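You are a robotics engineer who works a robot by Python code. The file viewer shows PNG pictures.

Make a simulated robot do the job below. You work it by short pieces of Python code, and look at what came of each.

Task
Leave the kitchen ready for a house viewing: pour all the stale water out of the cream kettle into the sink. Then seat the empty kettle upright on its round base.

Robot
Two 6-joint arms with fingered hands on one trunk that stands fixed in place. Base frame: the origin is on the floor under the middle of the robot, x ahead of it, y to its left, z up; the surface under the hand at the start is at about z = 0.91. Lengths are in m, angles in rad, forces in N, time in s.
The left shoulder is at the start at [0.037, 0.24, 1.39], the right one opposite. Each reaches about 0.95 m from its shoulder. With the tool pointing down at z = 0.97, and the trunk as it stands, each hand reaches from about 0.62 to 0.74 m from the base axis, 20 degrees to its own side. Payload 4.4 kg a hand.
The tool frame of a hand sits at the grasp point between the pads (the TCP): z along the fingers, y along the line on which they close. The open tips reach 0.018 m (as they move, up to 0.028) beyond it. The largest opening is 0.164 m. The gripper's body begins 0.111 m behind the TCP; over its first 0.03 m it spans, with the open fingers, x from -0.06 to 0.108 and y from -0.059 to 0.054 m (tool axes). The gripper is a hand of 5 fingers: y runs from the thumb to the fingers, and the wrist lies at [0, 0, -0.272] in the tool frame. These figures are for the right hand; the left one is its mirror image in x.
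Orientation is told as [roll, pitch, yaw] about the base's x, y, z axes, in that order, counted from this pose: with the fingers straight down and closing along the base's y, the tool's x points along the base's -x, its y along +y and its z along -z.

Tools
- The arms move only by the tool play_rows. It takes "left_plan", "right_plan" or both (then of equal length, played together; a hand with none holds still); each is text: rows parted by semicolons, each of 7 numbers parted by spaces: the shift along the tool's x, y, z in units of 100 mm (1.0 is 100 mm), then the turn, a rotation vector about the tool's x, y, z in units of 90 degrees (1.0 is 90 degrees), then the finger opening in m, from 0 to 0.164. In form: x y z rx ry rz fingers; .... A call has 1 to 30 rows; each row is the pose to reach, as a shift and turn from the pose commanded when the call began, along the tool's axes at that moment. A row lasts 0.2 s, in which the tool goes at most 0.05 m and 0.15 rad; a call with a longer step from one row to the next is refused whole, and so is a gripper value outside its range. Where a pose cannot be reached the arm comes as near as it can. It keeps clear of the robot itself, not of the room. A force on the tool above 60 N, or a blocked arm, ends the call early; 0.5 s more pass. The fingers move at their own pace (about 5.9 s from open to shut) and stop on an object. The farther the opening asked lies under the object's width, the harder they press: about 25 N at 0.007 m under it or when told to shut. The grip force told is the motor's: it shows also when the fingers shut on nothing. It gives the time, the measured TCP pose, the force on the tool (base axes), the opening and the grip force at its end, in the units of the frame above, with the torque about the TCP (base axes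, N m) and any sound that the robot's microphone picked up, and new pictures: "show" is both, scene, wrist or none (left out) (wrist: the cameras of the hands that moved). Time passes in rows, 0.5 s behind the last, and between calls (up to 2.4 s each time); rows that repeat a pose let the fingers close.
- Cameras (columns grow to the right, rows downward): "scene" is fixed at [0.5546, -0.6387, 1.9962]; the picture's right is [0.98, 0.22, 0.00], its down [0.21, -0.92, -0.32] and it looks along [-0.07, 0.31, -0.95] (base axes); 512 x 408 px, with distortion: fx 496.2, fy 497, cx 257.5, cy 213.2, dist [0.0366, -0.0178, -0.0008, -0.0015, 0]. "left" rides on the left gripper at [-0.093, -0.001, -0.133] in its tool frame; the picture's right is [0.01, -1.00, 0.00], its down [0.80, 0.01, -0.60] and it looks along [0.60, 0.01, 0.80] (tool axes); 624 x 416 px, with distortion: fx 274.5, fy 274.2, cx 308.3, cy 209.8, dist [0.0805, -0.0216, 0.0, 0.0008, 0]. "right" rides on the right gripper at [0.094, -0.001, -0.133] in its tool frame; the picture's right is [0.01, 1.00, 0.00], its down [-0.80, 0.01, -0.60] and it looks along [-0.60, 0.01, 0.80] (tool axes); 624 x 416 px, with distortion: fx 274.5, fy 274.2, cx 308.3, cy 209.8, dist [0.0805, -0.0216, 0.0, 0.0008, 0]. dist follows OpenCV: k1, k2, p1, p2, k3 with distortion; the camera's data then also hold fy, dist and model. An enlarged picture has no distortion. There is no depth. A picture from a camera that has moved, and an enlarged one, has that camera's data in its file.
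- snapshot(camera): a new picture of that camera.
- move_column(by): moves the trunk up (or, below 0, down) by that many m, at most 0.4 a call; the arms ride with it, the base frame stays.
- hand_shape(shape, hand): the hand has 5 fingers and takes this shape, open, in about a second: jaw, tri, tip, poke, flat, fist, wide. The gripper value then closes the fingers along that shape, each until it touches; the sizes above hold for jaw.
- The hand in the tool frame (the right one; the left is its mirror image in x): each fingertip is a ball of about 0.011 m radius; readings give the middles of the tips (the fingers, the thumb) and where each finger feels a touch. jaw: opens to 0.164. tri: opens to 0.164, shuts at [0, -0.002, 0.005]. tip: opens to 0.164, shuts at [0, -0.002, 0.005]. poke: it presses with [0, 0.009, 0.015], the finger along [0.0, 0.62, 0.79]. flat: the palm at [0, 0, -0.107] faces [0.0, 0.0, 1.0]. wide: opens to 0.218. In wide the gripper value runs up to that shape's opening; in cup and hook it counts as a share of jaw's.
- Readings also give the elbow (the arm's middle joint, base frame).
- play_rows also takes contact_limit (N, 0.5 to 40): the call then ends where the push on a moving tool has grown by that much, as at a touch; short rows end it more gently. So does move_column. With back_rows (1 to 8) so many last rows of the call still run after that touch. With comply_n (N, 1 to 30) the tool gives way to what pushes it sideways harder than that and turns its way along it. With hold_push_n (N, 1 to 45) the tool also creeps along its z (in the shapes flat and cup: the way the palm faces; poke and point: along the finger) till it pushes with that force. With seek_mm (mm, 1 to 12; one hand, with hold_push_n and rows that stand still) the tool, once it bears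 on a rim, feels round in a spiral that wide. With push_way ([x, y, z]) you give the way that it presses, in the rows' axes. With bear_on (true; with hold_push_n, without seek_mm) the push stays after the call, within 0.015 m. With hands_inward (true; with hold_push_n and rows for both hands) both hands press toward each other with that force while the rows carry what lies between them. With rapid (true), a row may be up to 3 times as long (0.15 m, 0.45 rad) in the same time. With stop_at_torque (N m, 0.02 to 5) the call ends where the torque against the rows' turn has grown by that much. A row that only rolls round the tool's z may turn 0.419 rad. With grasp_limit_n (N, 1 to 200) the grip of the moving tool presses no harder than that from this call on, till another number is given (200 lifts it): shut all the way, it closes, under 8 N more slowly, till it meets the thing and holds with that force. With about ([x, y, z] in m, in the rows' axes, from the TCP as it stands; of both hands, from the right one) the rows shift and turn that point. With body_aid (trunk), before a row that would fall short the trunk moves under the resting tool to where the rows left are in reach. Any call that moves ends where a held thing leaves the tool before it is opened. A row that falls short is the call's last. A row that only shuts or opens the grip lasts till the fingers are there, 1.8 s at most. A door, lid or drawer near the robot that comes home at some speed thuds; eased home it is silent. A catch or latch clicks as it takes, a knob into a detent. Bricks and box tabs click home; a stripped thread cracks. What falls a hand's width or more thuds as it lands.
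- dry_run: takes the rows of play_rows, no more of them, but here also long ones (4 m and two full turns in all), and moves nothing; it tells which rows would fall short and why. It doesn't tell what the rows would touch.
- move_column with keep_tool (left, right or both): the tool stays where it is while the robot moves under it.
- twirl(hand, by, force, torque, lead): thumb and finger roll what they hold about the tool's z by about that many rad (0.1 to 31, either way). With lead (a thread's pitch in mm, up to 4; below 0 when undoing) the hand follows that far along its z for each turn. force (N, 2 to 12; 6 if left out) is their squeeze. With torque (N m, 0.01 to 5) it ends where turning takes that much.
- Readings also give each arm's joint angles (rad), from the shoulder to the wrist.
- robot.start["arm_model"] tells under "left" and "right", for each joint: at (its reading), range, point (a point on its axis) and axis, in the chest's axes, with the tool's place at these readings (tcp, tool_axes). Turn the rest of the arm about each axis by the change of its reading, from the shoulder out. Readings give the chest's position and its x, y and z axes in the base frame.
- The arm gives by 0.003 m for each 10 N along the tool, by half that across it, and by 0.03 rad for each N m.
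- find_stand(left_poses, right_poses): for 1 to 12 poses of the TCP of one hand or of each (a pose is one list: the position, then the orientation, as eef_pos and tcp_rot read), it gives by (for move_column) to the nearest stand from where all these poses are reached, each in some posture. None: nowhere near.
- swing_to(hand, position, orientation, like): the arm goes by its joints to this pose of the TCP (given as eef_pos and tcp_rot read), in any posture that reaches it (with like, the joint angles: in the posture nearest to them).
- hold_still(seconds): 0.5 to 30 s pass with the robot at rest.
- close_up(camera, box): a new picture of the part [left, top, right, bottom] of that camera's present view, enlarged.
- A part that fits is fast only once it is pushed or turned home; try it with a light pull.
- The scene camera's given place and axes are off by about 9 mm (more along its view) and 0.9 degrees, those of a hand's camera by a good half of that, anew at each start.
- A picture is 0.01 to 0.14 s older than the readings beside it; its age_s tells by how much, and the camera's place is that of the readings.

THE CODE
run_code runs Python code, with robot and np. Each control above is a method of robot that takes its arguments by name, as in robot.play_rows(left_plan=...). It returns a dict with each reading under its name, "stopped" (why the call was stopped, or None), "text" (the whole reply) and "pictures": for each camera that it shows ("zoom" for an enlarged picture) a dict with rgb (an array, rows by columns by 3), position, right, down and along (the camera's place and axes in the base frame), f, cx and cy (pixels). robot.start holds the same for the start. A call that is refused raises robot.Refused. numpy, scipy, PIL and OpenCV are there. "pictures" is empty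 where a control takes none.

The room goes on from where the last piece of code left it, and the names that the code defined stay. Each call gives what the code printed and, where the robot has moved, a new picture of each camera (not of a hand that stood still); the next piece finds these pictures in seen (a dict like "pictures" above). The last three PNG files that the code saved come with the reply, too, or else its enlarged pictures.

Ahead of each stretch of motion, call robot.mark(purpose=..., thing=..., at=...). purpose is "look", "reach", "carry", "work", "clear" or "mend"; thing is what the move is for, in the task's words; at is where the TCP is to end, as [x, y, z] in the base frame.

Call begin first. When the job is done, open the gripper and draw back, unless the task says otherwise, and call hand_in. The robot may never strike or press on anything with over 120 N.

Request:
begin()

```text
The code runs in /workdir/runs/start0.
time_s: 0.0
left_eef_pos: [0.654, 0.2415, 0.9402]
left_tcp_rot: [0.002, 0.001, 0.0]
left_ft_force: [-0.4, -0.4, -0.4]
left_wrist_torque: [-0.01, 0.05, 0.0]
left_finger_gap: 0.1641
left_grip_force: 0.0
left_shape: jaw
left_fingertips: [[-0.044, 0.0927, 0.0065], [-0.0142, 0.093, 0.0059], [0.0139, 0.0933, 0.0059], [0.0428, 0.0932, 0.0062], [-0.0002, -0.0973, 0.0029]]
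left_joint angles: [0.857, 0.215, 0.0, 0.935, 0.248, -1.763, 1.688]
left_elbow: [0.3244, 0.2721, 1.1833]
right_eef_pos: [0.3424, -0.352, 1.222]
right_tcp_rot: [0.001, -0.002, 0.002]
right_ft_force: [-0.5, -0.6, -0.2]
right_wrist_torque: [0.0, 0.0, 0.02]
right_finger_gap: 0.1636
right_grip_force: 0.1
right_shape: jaw
right_fingertips: [[0.0424, 0.0926, 0.0068], [0.0149, 0.0928, 0.0076], [-0.0136, 0.093, 0.0075], [-0.043, 0.0927, 0.0067], [-0.0006, -0.0967, 0.0048]]
right_joint angles: [-0.094, 2.534, 0.0, 2.246, -0.777, 0.941, 1.998]
right_elbow: [0.0704, -0.4419, 1.6701]
trunk travel left (down, up): [-0.635, 0.107]
chest position: [0.0084, -0.0018, 1.3821]
chest axes: [[1.0, 0.0, -0.0082], [0.0, 1.0, 0.0011], [0.0082, -0.0011, 1.0]]
at 0 s; pictures: scene, right, left
```

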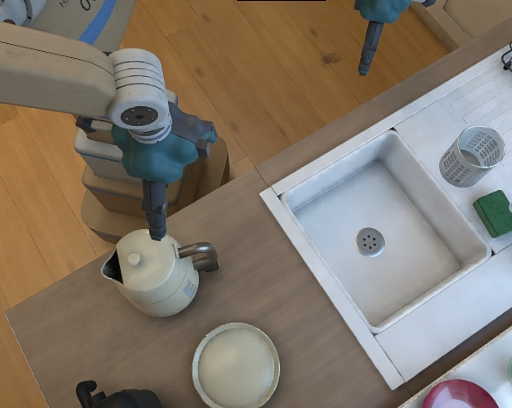

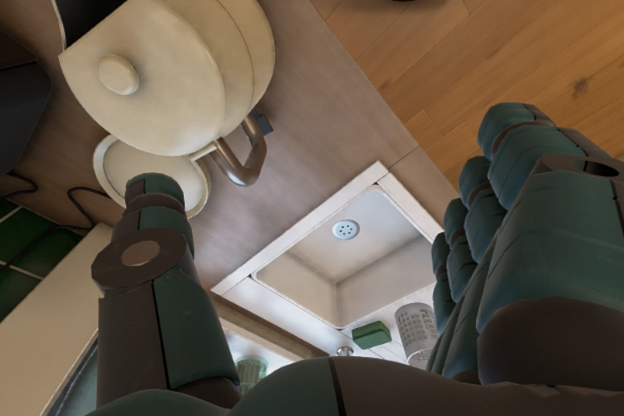

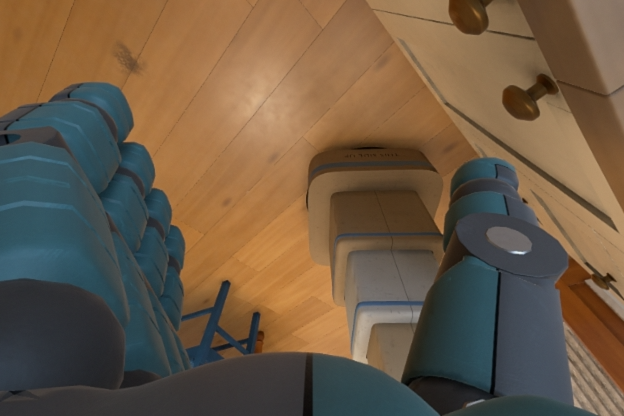

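```python
import json
from PIL import Image
s=robot.start
print(s.keys())
print(json.dumps(s['arm_model'],default=str))
for k,p in s['pictures'].items():
    print(k,{a:(b if a!='rgb' else b.shape) for a,b in p.items()})
z1=robot.close_up(camera='scene',box=[90,200,250,330])
print(z1['text'])
z2=robot.close_up(camera='scene',box=[170,300,305,408])
z3=robot.close_up(camera='right',box=[30,0,330,230])
for i,z in enumerate([z1,z2,z3]):
    p=z['pictures']['zoom']
    print({a:(b if a!='rgb' else b.shape) for a,b in p.items()})
    Image.fromarray(p['rgb']).save(f'z{i}.png')
```

```text
dict_keys(['stopped', 'text', 'time_s', 'left_eef_pos', 'left_tcp_rot', 'left_ft_force', 'left_wrist_torque', 'left_finger_gap', 'left_grip_force', 'left_shape', 'left_fingertips', 'left_joint angles', 'left_elbow', 'right_eef_pos', 'right_tcp_rot', 'right_ft_force', 'right_wrist_torque', 'right_finger_gap', 'right_grip_force', 'right_shape', 'right_fingertips', 'right_joint angles', 'right_elbow', 'trunk travel left (down, up)', 'chest position', 'chest axes', 'pictures', 'arm_model'])
{"left": {"at": [0.85748, 0.21502, 0.0, 0.9355, 0.24801, -1.76191, 1.68756], "range": [[-1.15192, 2.96706], [-0.40143, 2.56563], [0.0, 0.0], [0.03491, 2.51327], [-2.86234, 2.86234], [-2.00713, 2.00713], [-3.00197, 3.00197]], "point": [[0.0119, 0.1719, 0.0009], [0.0279, 0.2417, 0.008], [0.1083, 0.2534, -0.0603], [0.3157, 0.274, -0.1972], [0.4242, 0.269, -0.2053], [0.6401, 0.2438, -0.1602], [0.6408, 0.2437, -0.2152]], "axis": [[0.0017, -0.9557, -0.2945], [0.65, -0.2227, 0.7265], [0.0, 0.0, 0.0], [-0.0628, -0.9686, -0.2407], [-0.9726, 0.1135, -0.2029], [-0.1158, -0.9933, -0.0004], [-0.0131, 0.0012, 0.9999]], "slides": [false, false, false, false, false, false, false], "tcp": [0.6437, 0.2435, -0.4322], "tool_axes":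 [[-0.9999, -0.0006, -0.0131], [-0.0006, 1.0, -0.0012], [0.0131, -0.0012, -0.9999]]}, "right": {"at": [-0.09355, 2.53387, 0.0, 2.24572, -0.7765, 0.94073, 1.9977], "range": [[-1.15192, 2.96706], [-0.40143, 2.56563], [0.0, 0.0], [0.03491, 2.51327], [-2.86234, 2.86234], [-2.00713, 2.00713], [-3.00197, 3.00197]], "point": [[0.0119, -0.169, 0.0013], [0.0099, -0.2409, 0.0015], [0.0155, -0.3015, 0.0884], [0.0592, -0.4436, 0.2886], [0.1575, -0.4229, 0.2464], [0.3228, -0.3485, 0.1184], [0.3237, -0.3486, 0.0634]], "axis": [[-0.0017, -0.955, 0.2965], [-0.9961, 0.0277, 0.0834], [0.0, 0.0, 0.0], [0.0703, 0.8205, 0.5673], [0.7448, 0.3351, -0.5771], [-0.4149, 0.9098, -0.0071], [0.0166, -0.0002, -0.9999]], "slides": [false, false, false, false, false, false, false], "tcp": [0.3273, -0.3486, -0.1536], "tool_axes": [[-0.9999, -0.001, -0.0166], [-0.001, 1.0, -0.0002], [0.0166, -0.0002, -0.9999]]}}
scene {'position': array([ 0.5546, -0.6387,  1.9962]), 'right': array([0.9756, 0.2196, 0.    ]), 'down': array([ 0.2081, -0.9243, -0.32  ]), 'along': array([-0.0703,  0.3122, -0.9474]), 'f': 496.2, 'cx': 257.5, 'cy': 213.2, 'fy': 497.0, 'dist': array([ 0.0366, -0.0178, -0.0008, -0.0015,  0.    ]), 'model': 'radial', 'age_s': 0.106, 'rgb': (408, 512, 3)}
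right {'position': array([ 0.2492, -0.3527,  1.3543]), 'right': array([-1.250e-02,  9.999e-01,  8.000e-04]), 'down': array([0.7992, 0.0095, 0.601 ]), 'along': array([ 0.6009,  0.0081, -0.7993]), 'f': 274.5, 'cx': 308.3, 'cy': 209.8, 'fy': 274.2, 'dist': array([ 0.0805, -0.0216,  0.    ,  0.0008,  0.    ]), 'model': 'radial', 'age_s': 0.093, 'rgb': (416, 624, 3)}
left {'position': array([0.7474, 0.2404, 1.0739]), 'right': array([-0.0106, -0.9999, -0.0023]), 'down': array([-0.7994,  0.007 ,  0.6007]), 'along': array([-0.6007,  0.0082, -0.7995]), 'f': 274.5, 'cx': 308.3, 'cy': 209.8, 'fy': 274.2, 'dist': array([ 0.0805, -0.0216,  0.    ,  0.0008,  0.    ]), 'model': 'radial', 'age_s': 0.079, 'rgb': (416, 624, 3)}
3.16 times; it has an f, cx and cy of its own
{'position': array([ 0.5546, -0.6387,  1.9962]), 'right': array([0.9756, 0.2196, 0.    ]), 'down': array([ 0.2081, -0.9243, -0.32  ]), 'along': array([-0.0703,  0.3122, -0.9474]), 'f': 1567.4, 'cx': 530.7, 'cy': 41.6, 'age_s': 0.106, 'rgb': (410, 512, 3)}
{'position': array([ 0.5546, -0.6387,  1.9962]), 'right': array([0.9756, 0.2196, 0.    ]), 'down': array([ 0.2081, -0.9243, -0.32  ]), 'along': array([-0.0703,  0.3122, -0.9474]), 'f': 1885.9, 'cx': 331.5, 'cy': -327.7, 'age_s': 0.106, 'rgb': (410, 512, 3)}
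{'position': array([ 0.2492, -0.3527,  1.3543]), 'right': array([-1.250e-02,  9.999e-01,  8.000e-04]), 'down': array([0.7992, 0.0095, 0.601 ]), 'along': array([ 0.6009,  0.0081, -0.7993]), 'f': 510.3, 'cx': 537.3, 'cy': 376.1, 'age_s': 0.093, 'rgb': (414, 624, 3)}
at 0 s; pictures: z0.png, z1.png, z2.png
```

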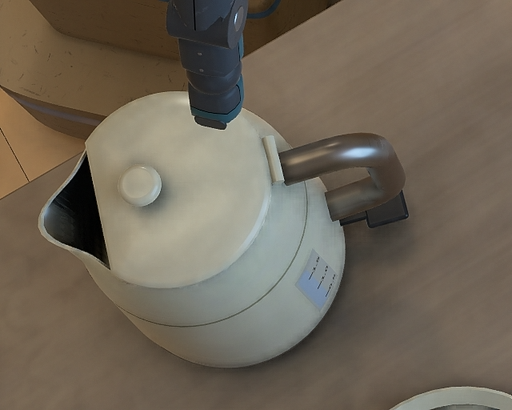

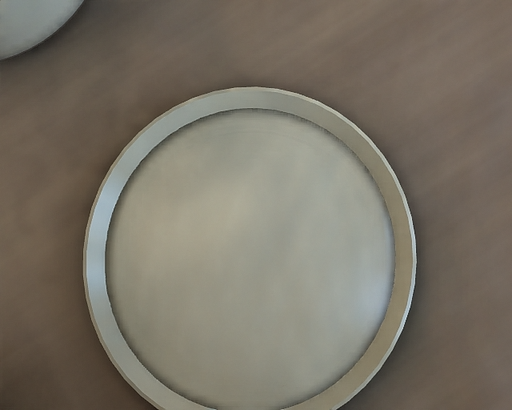

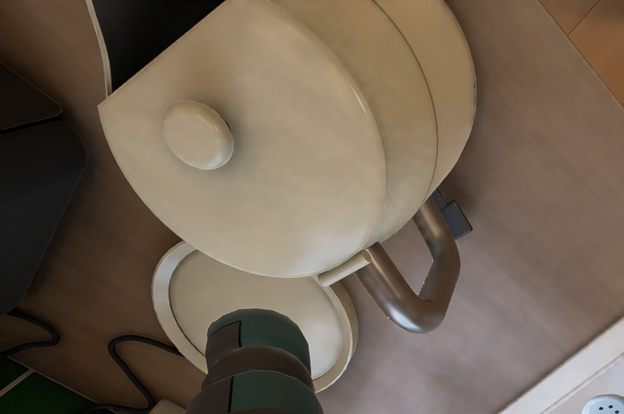

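```python
import cv2
from scipy.spatial.transform import Rotation as Rot
np.set_printoptions(precision=4,suppress=True)
def ray(p,uv):
    uv=np.array(uv,float)
    if 'dist' in p:
        K=np.array([[p['f'],0,p['cx']],[0,p.get('fy',p['f']),p['cy']],[0,0,1]])
        x,y=cv2.undistortPoints(uv.reshape(1,1,2),K,np.array(p['dist'],float)).ravel()
    else:
        x=(uv[0]-p['cx'])/p['f'];y=(uv[1]-p['cy'])/p['f']
    d=x*np.array(p['right'])+y*np.array(p['down'])+np.array(p['along'])
    return np.array(p['position']),d/np.linalg.norm(d)
def onz(p,uv,z):
    o,d=ray(p,uv);return o+d*(z-o[2])/d[2]
def proj(p,X):
    X=np.atleast_2d(X)-np.array(p['position'])
    c=np.stack([X@np.array(p['right']),X@np.array(p['down']),X@np.array(p['along'])],1)
    if 'dist' in p:
        K=np.array([[p['f'],0,p['cx']],[0,p.get('fy',p['f']),p['cy']],[0,0,1]])
        return cv2.projectPoints(c,np.zeros(3),np.zeros(3),K,np.array(p['dist'],float))[0].reshape(-1,2)
    return np.stack([c[:,0]/c[:,2]*p['f']+p['cx'],c[:,1]/c[:,2]*p['f']+p['cy']],1)
def tri(*obs):
    A=np.zeros((3,3));b=np.zeros(3);rs=[]
    for p,uv in obs:
        o,d=ray(p,uv);M=np.eye(3)-np.outer(d,d);A+=M;b+=M@o;rs.append((o,M))
    X=np.linalg.solve(A,b)
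    return X,np.array([np.linalg.norm(M@(X-o)) for o,M in rs])
S0=s['pictures']['scene'];R0=s['pictures']['right'];L0=s['pictures']['left']
Z1=z1['pictures']['zoom'];Z2=z2['pictures']['zoom'];Z3=z3['pictures']['zoom']
print('knob',tri((Z1,(138,184)),(Z3,(193,133))))
print('lid corner A (camera side)',tri((Z1,(110,270)),(Z3,(98,106))))
print('drain',tri((S0,(370,242)),(R0,(345,229))))
print('sink outer corner',tri((S0,(260,194)),(R0,(379,161))))
print('sink outer corner2',tri((S0,(393,390)),(R0,(211,290))))
print('switch corner',tri((Z1,(408,217)),(Z3,(455,240))))
print('switch corner',tri((Z1,(402,190)),(Z3,(472,229))))
print('hinge',tri((Z1,(279,182)),(Z3,(321,285))),tri((Z1,(268,137)),(Z3,(369,256))))
def big(p,name,k=2,pts=None):
    im=cv2.resize(p['rgb'],None,fx=k,fy=k,interpolation=cv2.INTER_CUBIC)
    if pts is not None:
        for q in proj(p,np.array(pts)):
            if np.all(np.abs(q)<5000): cv2.circle(im,(int(round((q[0]+.5)*k-.5)),int(round((q[1]+.5)*k-.5))),1,(255,0,0),-1)
    Image.fromarray(im).save(name)
Z4=robot.close_up(camera='scene',box=[160,220,245,288])['pictures']['zoom']
Z5=robot.close_up(camera='right',box=[170,100,310,200])['pictures']['zoom']
big(Z4,'a.png');big(Z5,'b.png');big(S0,'c.png',3)
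```

```text
knob (array([ 0.2947, -0.4864,  1.138 ]), array([0.0001, 0.0001]))
lid corner A (camera side) (array([ 0.2886, -0.5338,  1.1186]), array([0.0005, 0.0005]))
drain (array([ 0.7633, -0.2424,  0.7593]), array([0.0014, 0.0014]))
sink outer corner (array([ 0.4701, -0.2299,  0.9137]), array([0.0045, 0.0045]))
sink outer corner2 (array([ 0.8292, -0.5907,  0.918 ]), array([0.0029, 0.0029]))
switch corner (array([ 0.4221, -0.4261,  0.9226]), array([0.0041, 0.0041]))
switch corner (array([ 0.4126, -0.4094,  0.9228]), array([0.0028, 0.0028]))
hinge (array([ 0.3685, -0.4627,  1.1184]), array([0.0019, 0.0019])) (array([ 0.3542, -0.4371,  1.114 ]), array([0.0022, 0.0022]))
at 0 s; pictures: a.png, b.png, c.png
```

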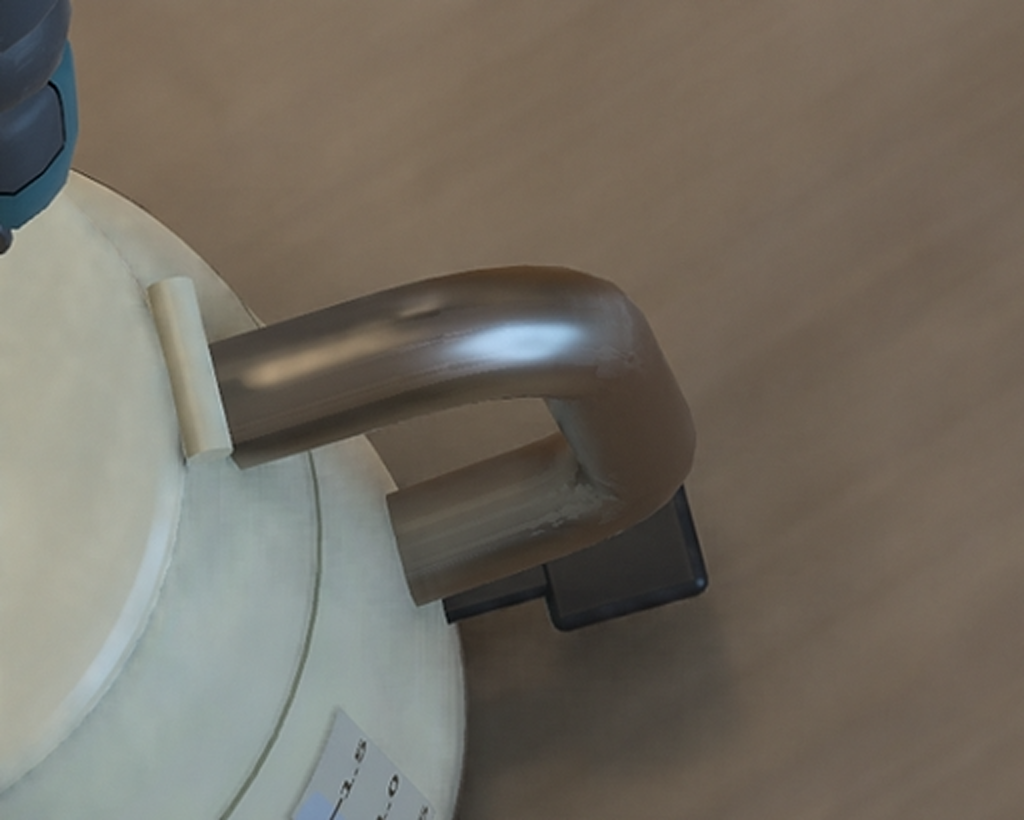

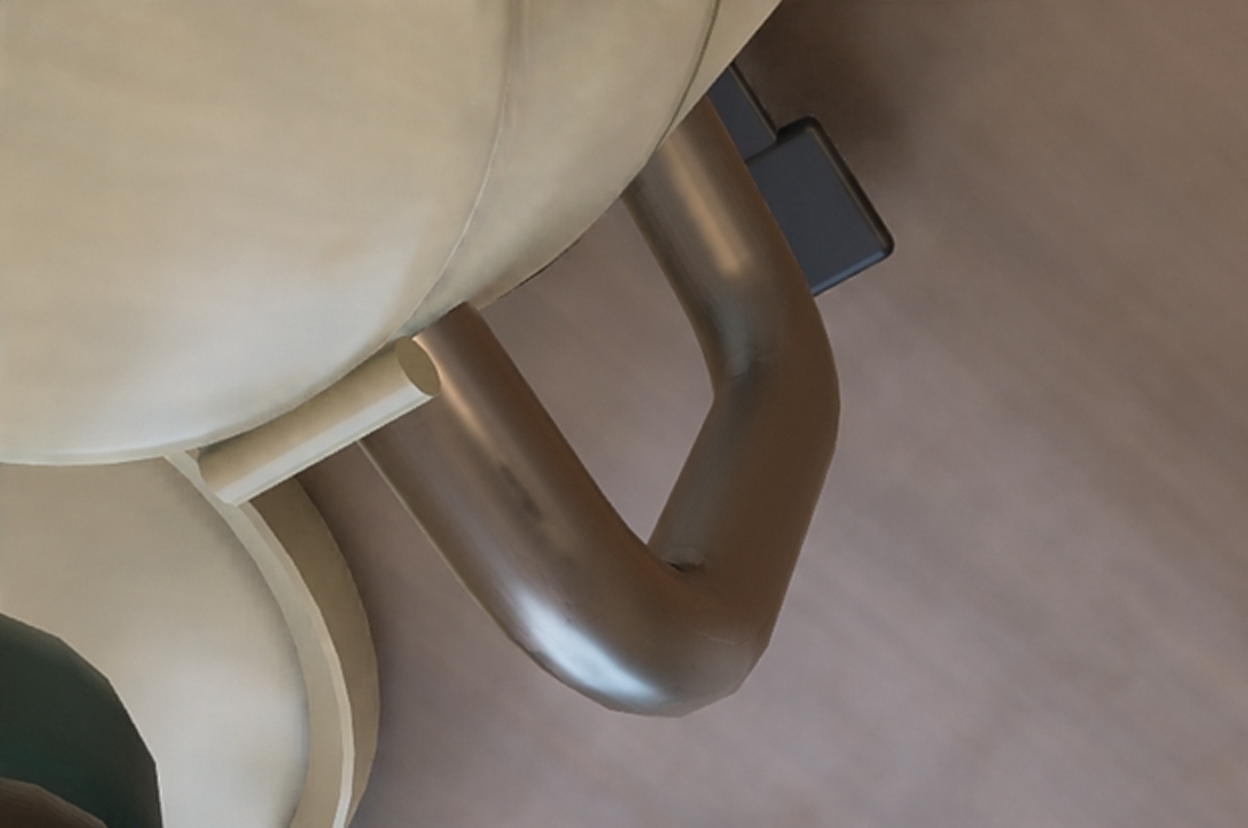

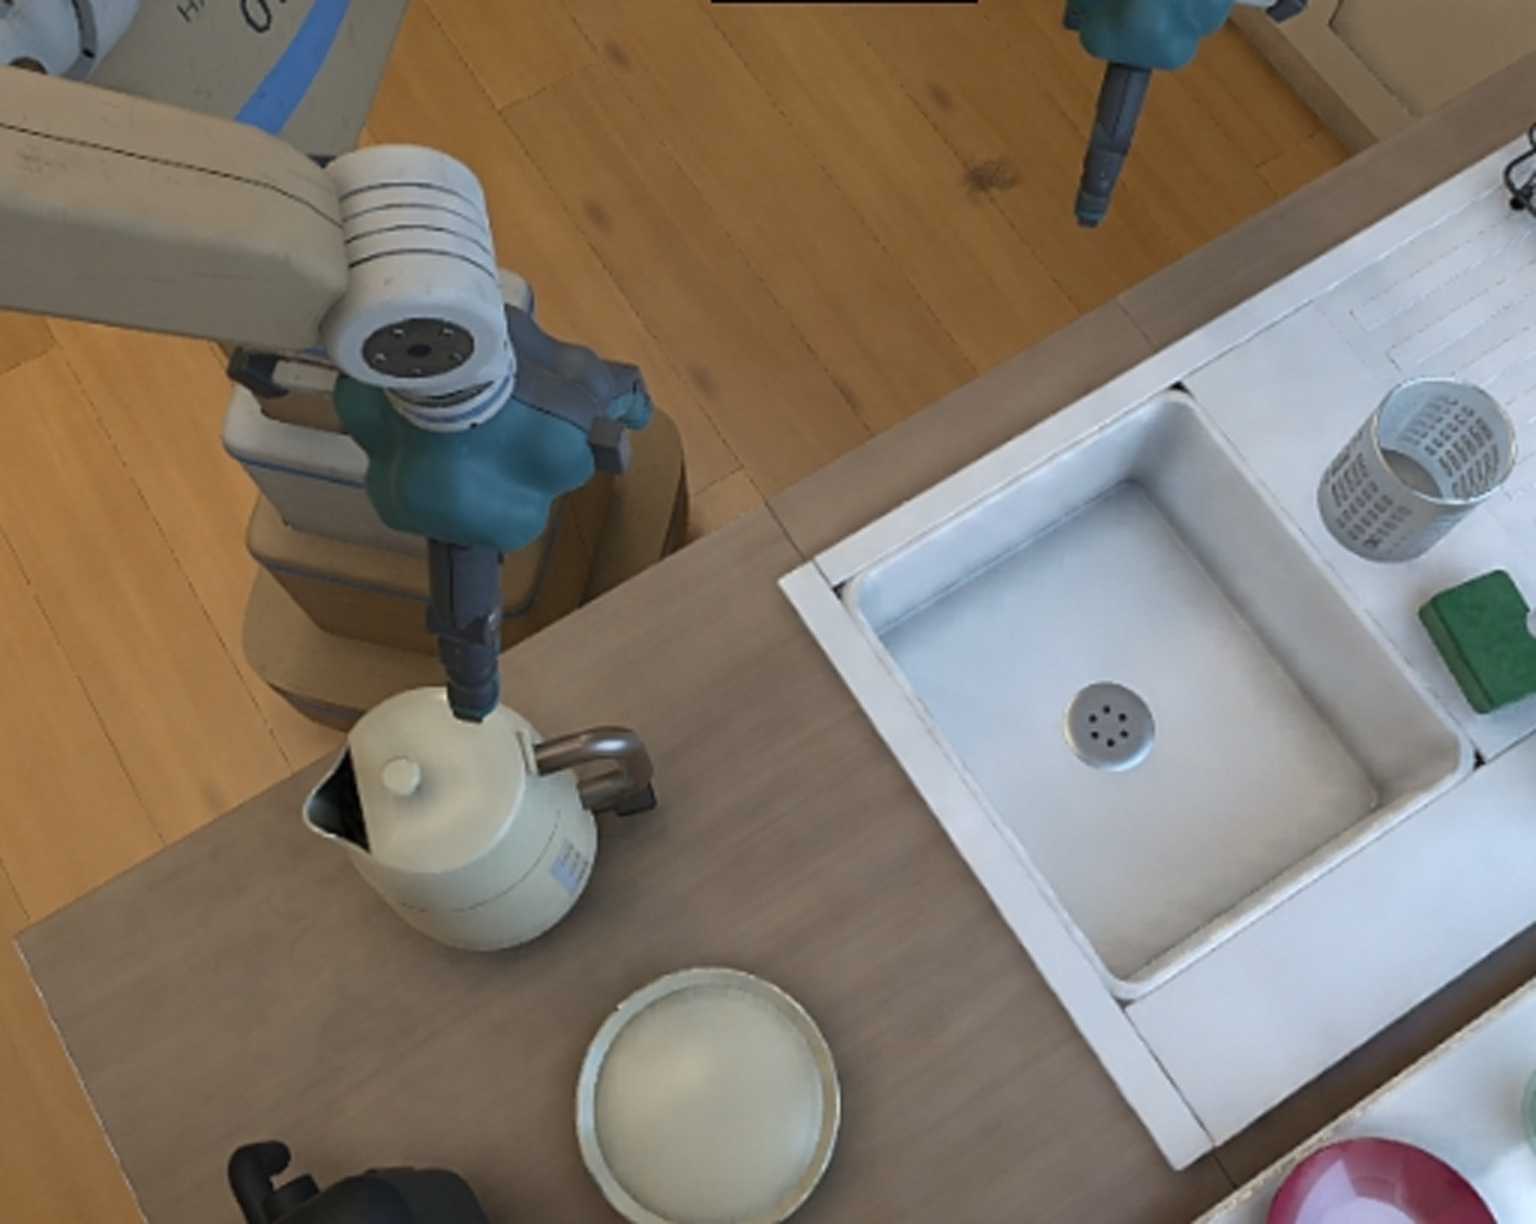

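```python
Z6=robot.close_up(camera='scene',box=[135,255,220,323])['pictures']['zoom']
Z7=robot.close_up(camera='right',box=[200,220,460,393])['pictures']['zoom']
big(Z6,'a.png');big(Z7,'b.png');big(R0,'c.png',2)
for n,uv in dict(c1=(281,197),c2=(393,129),c3=(493,254),c4=(374,334),edge1=(5,312),edge2=(256,167),edge3=(511,18),basec=(236,366),holder=(457,168),sponge=(495,215)).items():
    print(n,onz(S0,uv,0.912))
```

```text
c1 [ 0.5189 -0.2305  0.912 ]
c2 [0.7492 0.0022 0.912 ]
c3 [ 1.0082 -0.2597  0.912 ]
c4 [ 0.7754 -0.4911  0.912 ]
edge1 [-0.0036 -0.6176  0.912 ]
edge2 [ 0.4452 -0.1692  0.912 ]
edge3 [1.0057 0.3913 0.912 ]
basec [ 0.5043 -0.6186  0.912 ]
holder [ 0.9106 -0.0677  0.912 ]
sponge [ 1.0061 -0.1664  0.912 ]
at 0 s; pictures: a.png, b.png, c.png
```

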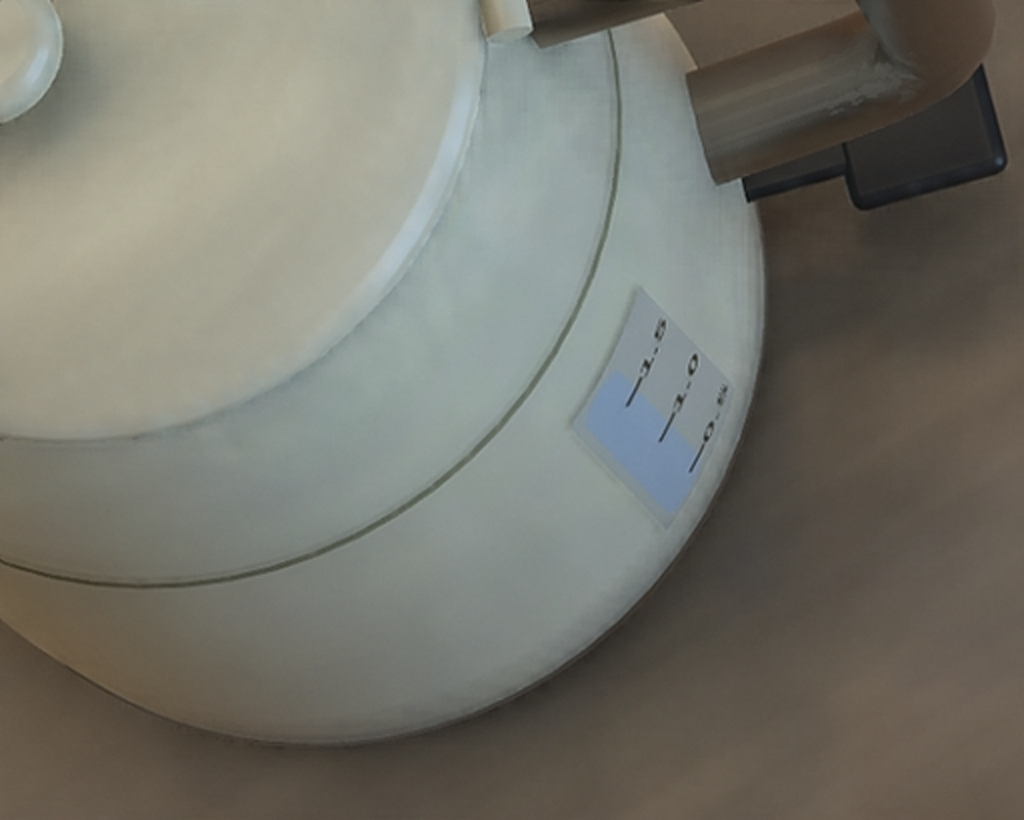

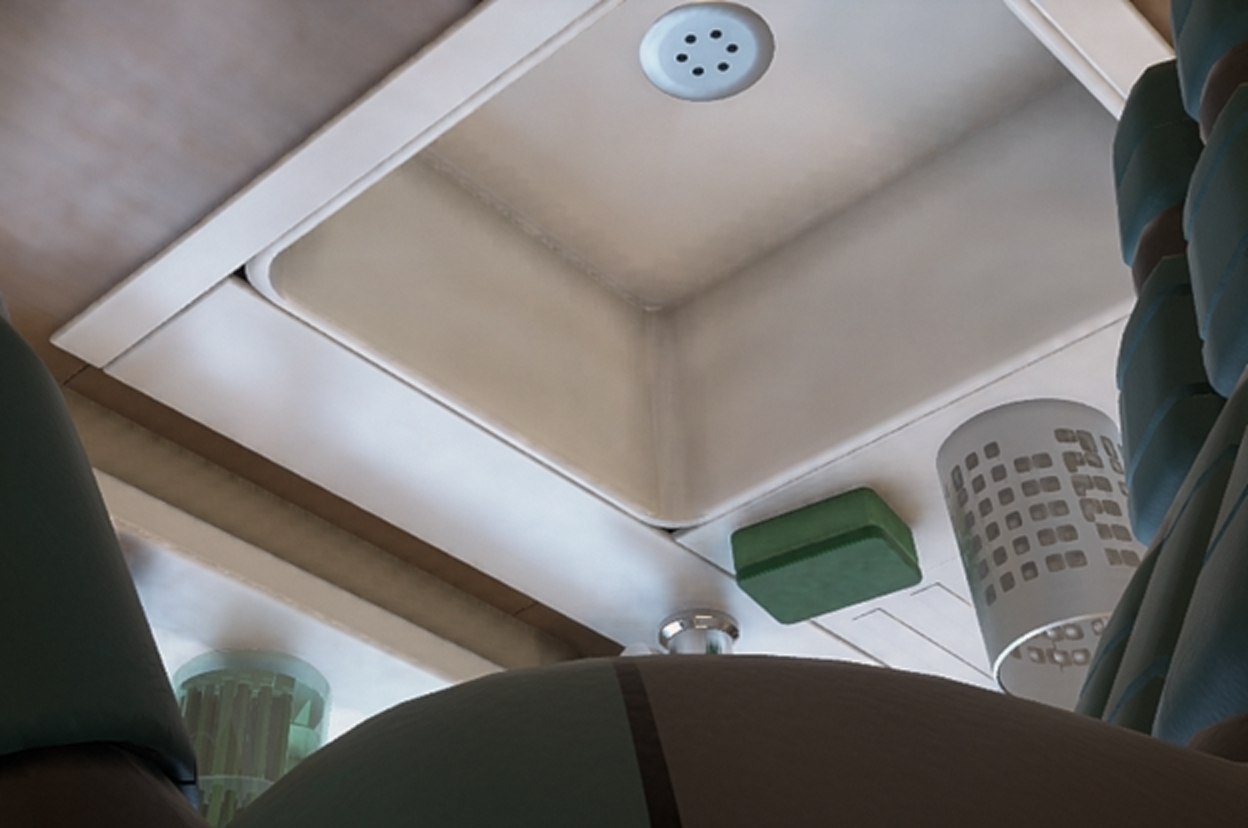

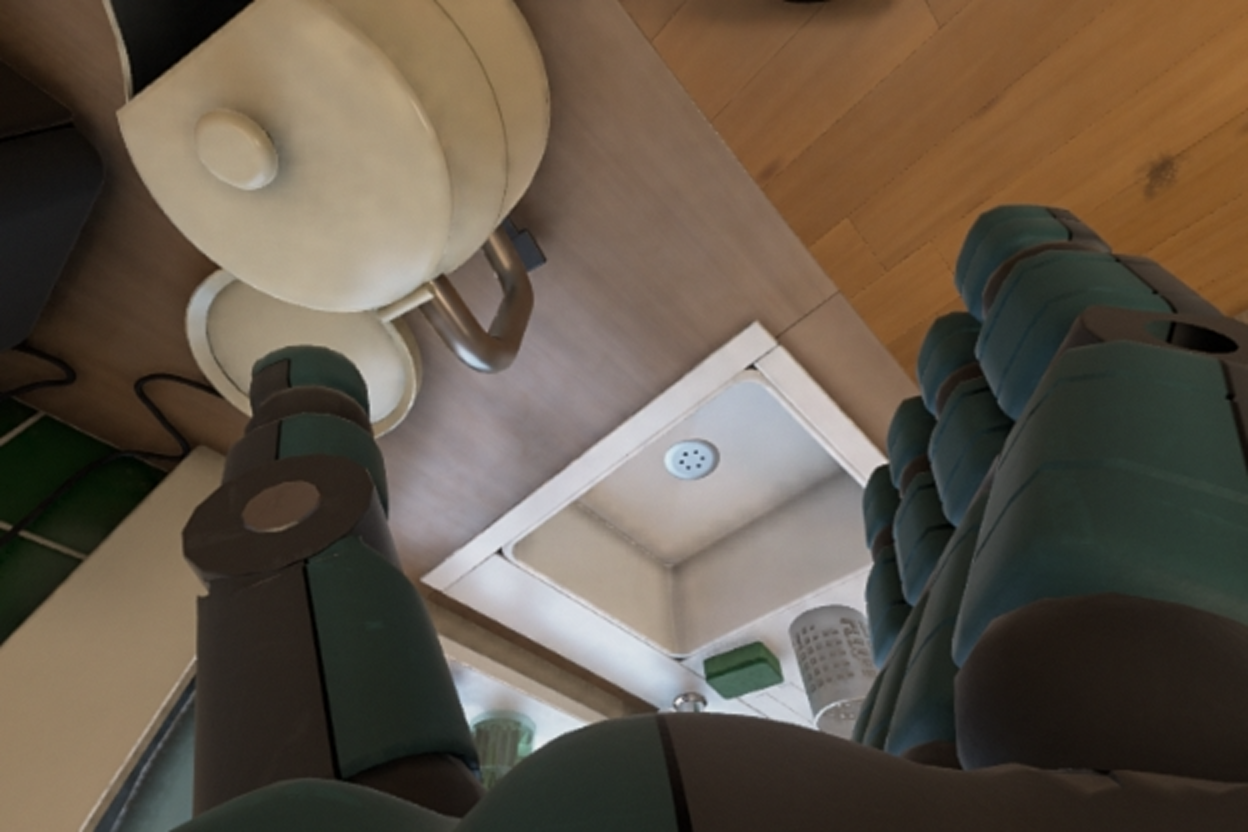

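```python
Z8=robot.close_up(camera='scene',box=[427,180,512,265])['pictures']['zoom']
big(Z8,'a.png');big(Z1,'b.png');big(Z3,'c.png',2)
print(onz(R0,(345,352),0.915))
for z in (1.05,1.1,1.15,1.2,1.25): print(onz(S0,(509,207),z))
```

```text
[ 1.1435 -0.2249  0.915 ]
[ 0.9745 -0.2033  1.05  ]
[ 0.9524 -0.2263  1.1   ]
[ 0.9302 -0.2493  1.15  ]
[ 0.908  -0.2724  1.2   ]
[ 0.8858 -0.2954  1.25  ]
at 0 s; pictures: a.png, b.png, c.png
```

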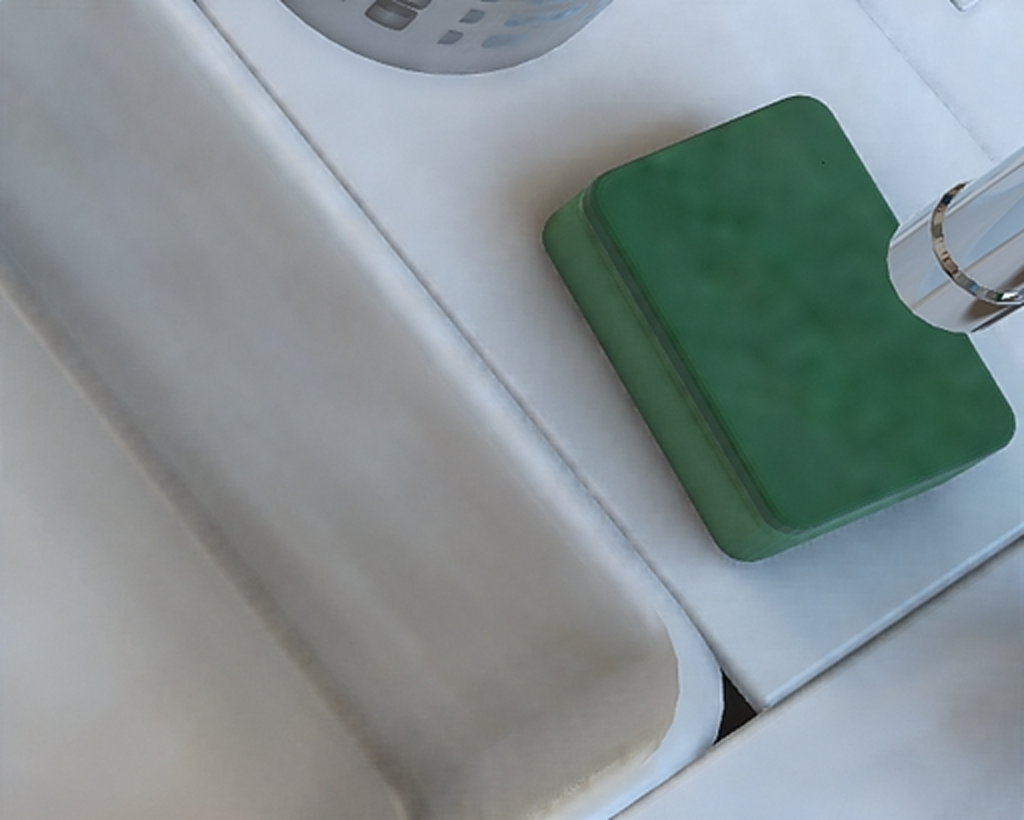

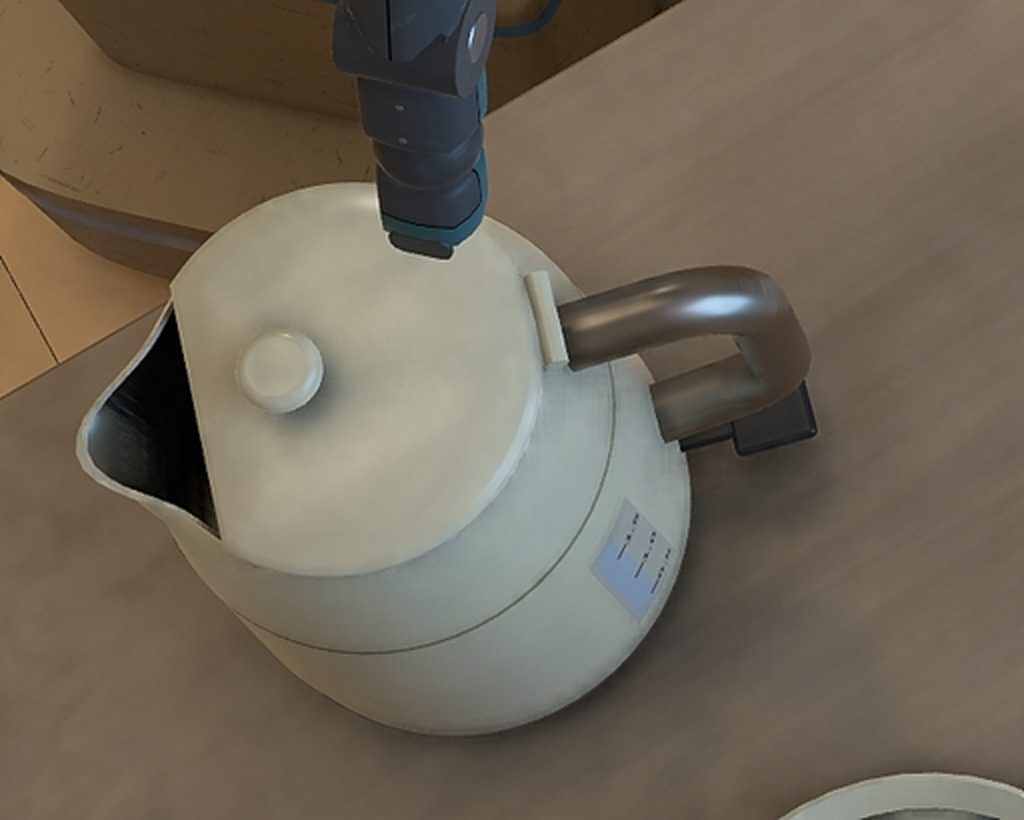

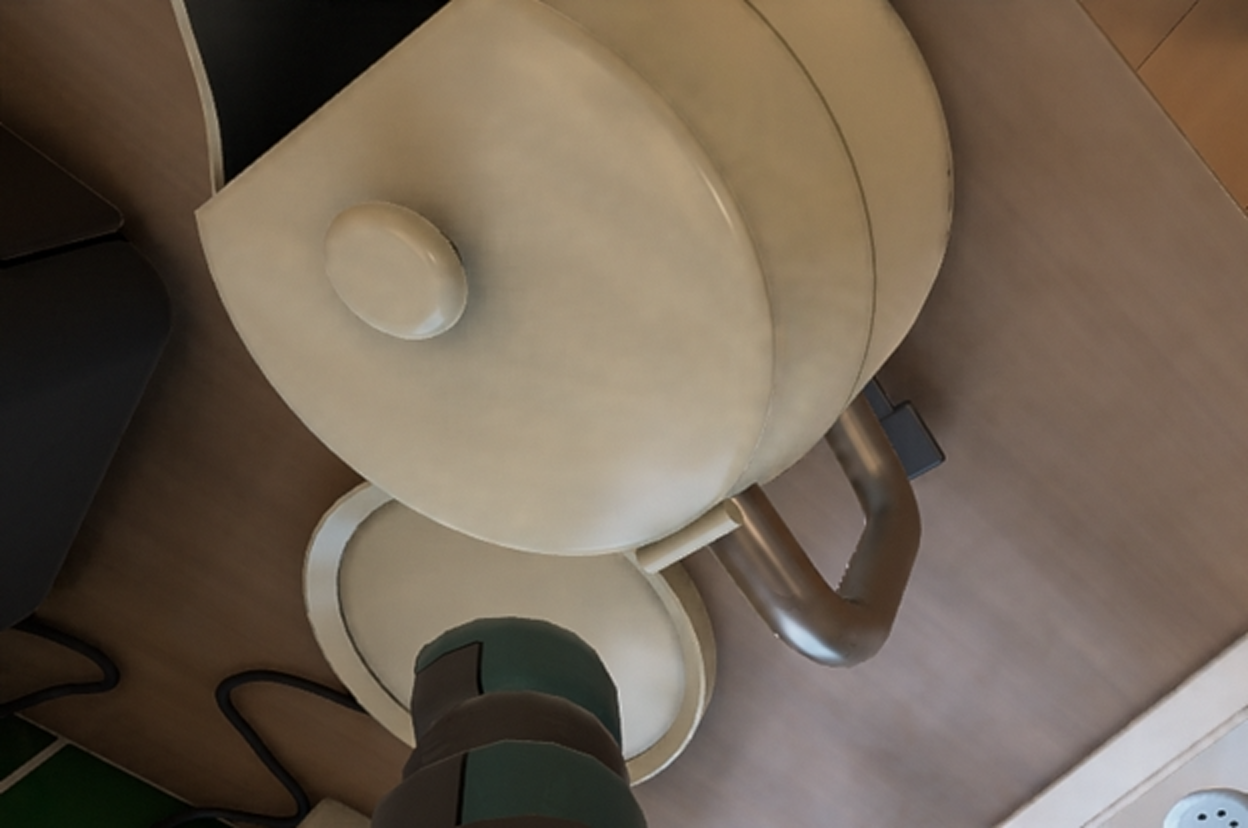

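```python
from scipy.optimize import least_squares
def U(pts,k=2): return (np.array(pts,float)+.5)/k-.5
def adj(p,d):
    q=dict(p);Rm=Rot.from_rotvec(d[3:]).as_matrix()
    q['position']=np.array(p['position'])+d[:3]
    for a in('right','down','along'):q[a]=Rm@np.array(p[a])
    return q
P={'knob':((Z1,U((276,367))),(Z3,U((384,272)))),
'lidA':((Z1,U((221,539))),(Z3,U((196,213)))),
'h1':((Z4,U((170,288))),(Z5,U((418,367)))),
'h2':((Z4,U((208,452))),(Z5,U((218,477)))),
'so1':((S0,U((779,580),3)),(R0,U((757,322)))),
'so2':((S0,U((1177,1169),3)),(Z7,U((51,341)))),
'c3':((Z8,U((762,711))),(Z7,U((676,541)))),
'c4':((S0,U((1124,1007),3)),(Z7,U((232,277)))),
'drain':((S0,U((1108,726),3)),(Z7,U((707,53)))),
'seam':((S0,U((768,502),3)),(R0,U((836,292))))}
C={'lid':((Z1,U([(172,287),(205,241),(260,203),(320,185),(365,182),(536,330),(543,385),(528,450),(490,505),(430,552),(370,572),(320,576),(260,563)])),(Z3,U([(212,275),(250,360),(310,432),(390,497),(480,540),(570,555),(620,552),(745,470),(768,410),(774,330),(760,260),(715,165),(640,75),(560,12)]))),
'seam':((Z6,U([(5,563),(80,580),(150,586),(250,572),(340,541),(430,489),(510,415),(570,325),(605,225),(619,125),(612,45)])),(Z3,U([(750,3),(800,63),(842,138),(868,218),(875,280),(868,345)]))),
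'bin':((Z2,U([(106,265),(113,213),(141,160),(190,121),(250,108),(310,121),(360,160),(388,213),(395,262),(386,318),(355,370),(290,408),(210,408),(145,368),(115,318)],1)),(Z3,U([(392,499),(360,525),(341,560),(339,600),(352,645),(378,683),(410,710),(625,760),(660,740),(682,703),(684,660),(670,615),(648,580)]))),
'bout':((Z2,U([(83,262),(92,205),(125,145),(180,102),(250,86),(320,101),(375,145),(408,205),(416,262),(406,325),(375,378),(340,408),(158,408),(110,357),(90,310)],1)),(Z3,U([(363,483),(330,508),(309,545),(303,585),(312,635),(340,685),(380,725),(412,746),(635,785),(675,758),(700,718),(707,680)])))}
names=list(P)
def res(v,out=False):
    ds,dr=v[:6],v[6:12];r=[]
    r+=list(ds[:3]/0.007)+list(ds[3:]/0.01)+list(dr[:3]/0.003)+list(dr[3:]/0.005)
    X={}
    for n in names:
        (a,ua),(b,ub)=P[n]
        o1,d1=ray(adj(a,ds),ua);o2,d2=ray(adj(b,dr),ub)
        nn=np.cross(d1,d2);nn/=np.linalg.norm(nn)
        r.append((o1-o2)@nn/0.0012)
        X[n]=tri((adj(a,ds),ua),(adj(b,dr),ub))[0]
    zs=v[12]
    for n in('so1','so2','c3','c4'): r.append((X[n][2]-zs)/0.002)
    r.append((X['seam'][2]-0.91)/0.004);r.append((zs-0.913)/0.004)
    cs={'lid':(v[13],v[14],v[15],v[16]),'seam':(v[13],v[14],v[17],v[18]),'bin':(v[19],v[20],v[21],v[22]),'bout':(v[19],v[20],v[23],v[24])}
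    for n,(x,y,z,R) in cs.items():
        for (p,uv),d in zip(C[n],(ds,dr)):
            q=adj(p,d)
            e=[(np.linalg.norm(onz(q,u,z)[:2]-[x,y])-R) for u in uv]
            if out: print(n,np.round(np.array(e)*1000,1))
            r+=list(np.array(e)/0.001)
    if out: return X,cs
    return np.array(r)
v0=np.r_[np.zeros(12),0.913,0.31,-0.48,1.115,0.06,1.04,0.07,0.5,-0.62,0.93,0.08,0.94,0.095]
f=least_squares(res,v0,x_scale=0.01);print(f.cost,f.x)
X,cs=res(f.x,True)
for k in X:print(k,X[k])
print(cs)
print(np.sqrt(np.diag(np.linalg.inv(f.jac.T@f.jac))))
ds=f.x[:6];dr=f.x[6:12]
def Rtool(rpy): return Rot.from_euler('xyz',rpy).as_matrix()@np.diag([-1,1,-1.])
def rpy_of(R): return Rot.from_matrix(R@np.diag([-1,1,-1.])).as_euler('xyz')
tr=np.array(s['right_eef_pos'])+Rtool(s['right_tcp_rot'])@np.array(s['right_fingertips'][4])
tl=np.array(s['left_eef_pos'])+Rtool(s['left_tcp_rot'])@np.array(s['left_fingertips'][4])
print(proj(Z1,tr)*2,proj(adj(Z1,ds),tr)*2,proj(S0,tl)*3,proj(adj(S0,ds),tl)*3)
```

```text
21.493318418398232 [-0.0046  0.007   0.0066 -0.0034 -0.005   0.0001  0.0008 -0.0013 -0.0024
  0.0026  0.0015 -0.0004  0.9163  0.3061 -0.4761  1.1196  0.0583  1.0601
  0.0709  0.5063 -0.6188  0.9248  0.0794  0.9319  0.0907]
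lid [-1.1  0.1  0.1 -0.4 -0.3 -1.3  0.   0.9  0.5  0.4 -0.1 -0.3 -0.8]
lid [-0.3  0.8  0.4  0.3  0.1 -0.3 -0.   0.2  0.   0.2  0.3  0.2 -0.   0.3]
seam [ 0.2 -0.   0.1 -0.2 -0.3 -0.1  0.  -0.  -0.5 -0.3 -0.3]
seam [0.3 0.2 0.1 0.2 0.3 0.2]
bin [-0.6 -0.1  0.7  1.   0.3 -0.  -0.3 -0.6 -0.5  0.7  1.7  0.6  0.2  0.3
 -0.1]
bin [ 0.1 -0.4 -0.1 -0.   0.7  0.5 -1.8 -0.9  0.5  0.1 -0.7 -0.7 -0.5]
bout [-0.2  0.2  0.7  0.8  0.3  0.4 -0.5 -0.4 -0.6  0.5  0.6  0.  -0.5 -0.7
 -0.8]
bout [-0.  -0.2 -0.6 -0.4  0.6  1.2  0.4 -1.3 -0.  -0.4 -0.1  0.8]
knob [ 0.2943 -0.4824  1.1441]
lidA [ 0.288  -0.5293  1.1225]
h1 [ 0.3528 -0.4351  1.118 ]
h2 [ 0.3655 -0.459   1.1195]
so1 [ 0.4683 -0.2287  0.917 ]
so2 [ 0.8286 -0.5893  0.9162]
c3 [ 1.016  -0.2526  0.917 ]
c4 [ 0.7779 -0.4903  0.9157]
drain [ 0.7627 -0.2393  0.7616]
seam [ 0.4446 -0.1638  0.9089]
{'lid': (np.float64(0.30607289646757313), np.float64(-0.4761408002867852), np.float64(1.119590559737546), np.float64(0.05826997031826408)), 'seam': (np.float64(0.30607289646757313), np.float64(-0.4761408002867852), np.float64(1.0601271420705043), np.float64(0.07090036147912121)), 'bin': (np.float64(0.5063178491189617), np.float64(-0.6187823491924318), np.float64(0.9247953242765972), np.float64(0.0794061103614654)), 'bout': (np.float64(0.5063178491189617), np.float64(-0.6187823491924318), np.float64(0.9318579943670126), np.float64(0.09066662990398767))}
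[0.0053 0.0044 0.0055 0.0039 0.0048 0.0046 0.0029 0.0028 0.0024 0.003
 0.0031 0.0044 0.0027 0.003  0.003  0.0026 0.0005 0.0054 0.001  0.0037
 0.0036 0.003  0.0005 0.003  0.0006]
[[426.5128 197.8027]] [[428.0183 219.1348]] [[1096.4464  200.1279]] [[1093.8781  206.5739]]
at 0 s; pictures: none, as the robot has not moved
```

```python
KC=np.array(cs['lid'][:2]);BC=np.array(cs['bin'][:2])
zs_=np.arange(0.91,1.125,0.015)
print(zs_)
for p,d,pts in ((Z6,ds,[(60,657),(150,712),(240,738),(330,744),(450,720),(560,660),(660,562),(730,440),(765,300),(755,210)]),(Z3,dr,[(890,3),(930,70),(951,150),(949,230),(928,295),(895,347),(830,432)]),(Z1,ds,[(180,548),(210,588),(260,640),(500,222),(545,257),(640,360)])):
    for u in U(pts):
        print(np.round([np.linalg.norm(onz(adj(p,d),u,z)[:2]-KC)*1000 for z in zs_],1))
hm=(X['h1']+X['h2'])/2
print('dir',np.degrees(np.arctan2(*(hm[:2]-KC)[::-1])),np.degrees(np.arctan2(*(KC-X['knob'][:2])[::-1])))
lip=onz(adj(Z1,ds),U((77,447)),1.117);print('lip',lip,np.linalg.norm(lip[:2]-KC),np.degrees(np.arctan2(*(KC-lip[:2])[::-1])))
ha=np.radians(28.3);hd=np.array([np.cos(ha),np.sin(ha),0]);hn=np.array([np.sin(ha),-np.cos(ha),0])
def onplane(p,u):
    o,d=ray(p,u);t=(np.r_[KC,0]-o)@hn/(d@hn);Xp=o+t*d;return np.array([(Xp-np.r_[KC,0])@hd,Xp[2]])
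print('handle (right cam)',[onplane(adj(Z5,dr),u) for u in U([(420,370),(500,500),(570,600),(660,645),(715,600),(745,500),(776,400),(755,300),(665,145),(850,270)])])
print('handle (scene)',[onplane(adj(Z4,ds),u) for u in U([(225,405),(400,348),(520,332),(590,345),(630,450),(570,500),(405,548),(690,520)])])
```

```text
[0.91  0.925 0.94  0.955 0.97  0.985 1.    1.015 1.03  1.045 1.06  1.075
 1.09  1.105 1.12 ]
[78.2 77.8 77.5 77.5 77.7 78.1 78.7 79.5 80.5 81.7 83.  84.5 86.1 87.9
 89.9]
[78.2 78.8 79.5 80.3 81.4 82.5 83.9 85.3 86.9 88.7 90.5 92.4 94.5 96.7
 98.9]
[ 78.   79.3  80.7  82.2  83.9  85.6  87.5  89.4  91.5  93.6  95.8  98.1
 100.4 102.9 105.3]
[ 77.9  79.8  81.8  83.8  85.9  88.1  90.4  92.7  95.1  97.5 100.  102.5
 105.1 107.7 110.3]
[ 77.4  79.9  82.4  85.   87.6  90.2  92.9  95.6  98.3 101.  103.7 106.5
 109.3 112.1 114.9]
[ 76.3  79.1  82.   84.9  87.7  90.6  93.5  96.4  99.3 102.2 105.1 108.
 110.9 113.8 116.7]
[ 75.5  78.4  81.3  84.2  87.1  90.   92.9  95.8  98.7 101.7 104.6 107.5
 110.4 113.3 116.3]
[ 75.8  78.3  80.9  83.5  86.1  88.7  91.4  94.1  96.8  99.6 102.3 105.1
 107.9 110.7 113.5]
[ 77.7  79.4  81.2  83.1  85.   87.1  89.2  91.4  93.7  96.   98.4 100.9
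 103.4 105.9 108.5]
[ 77.7  78.7  79.8  81.1  82.6  84.1  85.8  87.6  89.5  91.4  93.5  95.7
  98.  100.3 102.7]
[ 78.1  79.8  81.6  83.4  85.2  87.   88.8  90.7  92.5  94.4  96.3  98.1
 100.  101.9 103.9]
[ 78.4  80.3  82.2  84.1  86.   87.9  89.8  91.7  93.6  95.5  97.4  99.3
 101.2 103.1 105. ]
[ 78.   79.7  81.4  83.1  84.8  86.6  88.4  90.2  92.   93.9  95.7  97.6
  99.5 101.4 103.3]
[78.  78.9 79.9 81.  82.2 83.6 85.  86.4 88.  89.7 91.4 93.1 95.  96.9
 98.9]
[78.9 78.6 78.6 78.8 79.2 79.7 80.5 81.4 82.5 83.8 85.2 86.8 88.5 90.4
 92.4]
[81.7 80.1 78.8 77.7 76.9 76.4 76.1 76.2 76.6 77.2 78.2 79.4 80.9 82.7
 84.6]
[102.4  97.9  93.6  89.6  85.8  82.4  79.3  76.7  74.5  72.8  71.6  71.
  71.   71.5  72.6]
[101.   97.3  93.6  90.1  86.8  83.6  80.5  77.7  75.1  72.7  70.6  68.8
  67.2  66.1  65.2]
[92.6 89.5 86.6 83.9 81.3 79.  76.8 74.9 73.2 71.9 70.8 69.9 69.5 69.3
 69.4]
[83.  81.2 79.5 78.  76.8 75.8 75.  74.5 74.2 74.2 74.5 75.  75.7 76.7
 77.9]
[105.5 101.4  97.4  93.5  89.7  86.1  82.6  79.2  76.1  73.2  70.5  68.1
  66.   64.2  62.8]
[94.8 91.5 88.3 85.2 82.4 79.7 77.1 74.9 72.8 71.1 69.6 68.4 67.5 67.
 66.8]
[79.3 78.4 77.7 77.3 77.  77.  77.2 77.6 78.2 79.  80.  81.2 82.6 84.2
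 85.9]
dir 28.724817647446315 27.919799178857414
lip [ 0.2378 -0.5126  1.117 ] 0.07740901586910533 28.105506086472865
handle (right cam) [array([0.0674, 1.0907]), array([0.0845, 1.0949]), array([0.0993, 1.0965]), array([0.1149, 1.0841]), array([0.1214, 1.0615]), array([0.1209, 1.031 ]), array([0.1205, 0.9952]), array([0.1095, 0.9765]), array([0.0816, 0.9713]), array([0.1278, 0.9214])]
handle (scene) [array([0.0624, 1.0955]), array([0.0909, 1.1012]), array([0.1091, 1.0922]), array([0.1187, 1.0739]), array([0.1191, 1.0011]), array([0.1064, 0.9778]), array([0.0765, 0.9754]), array([0.1251, 0.9397])]
at 0 s; pictures: none, as the robot has not moved
```

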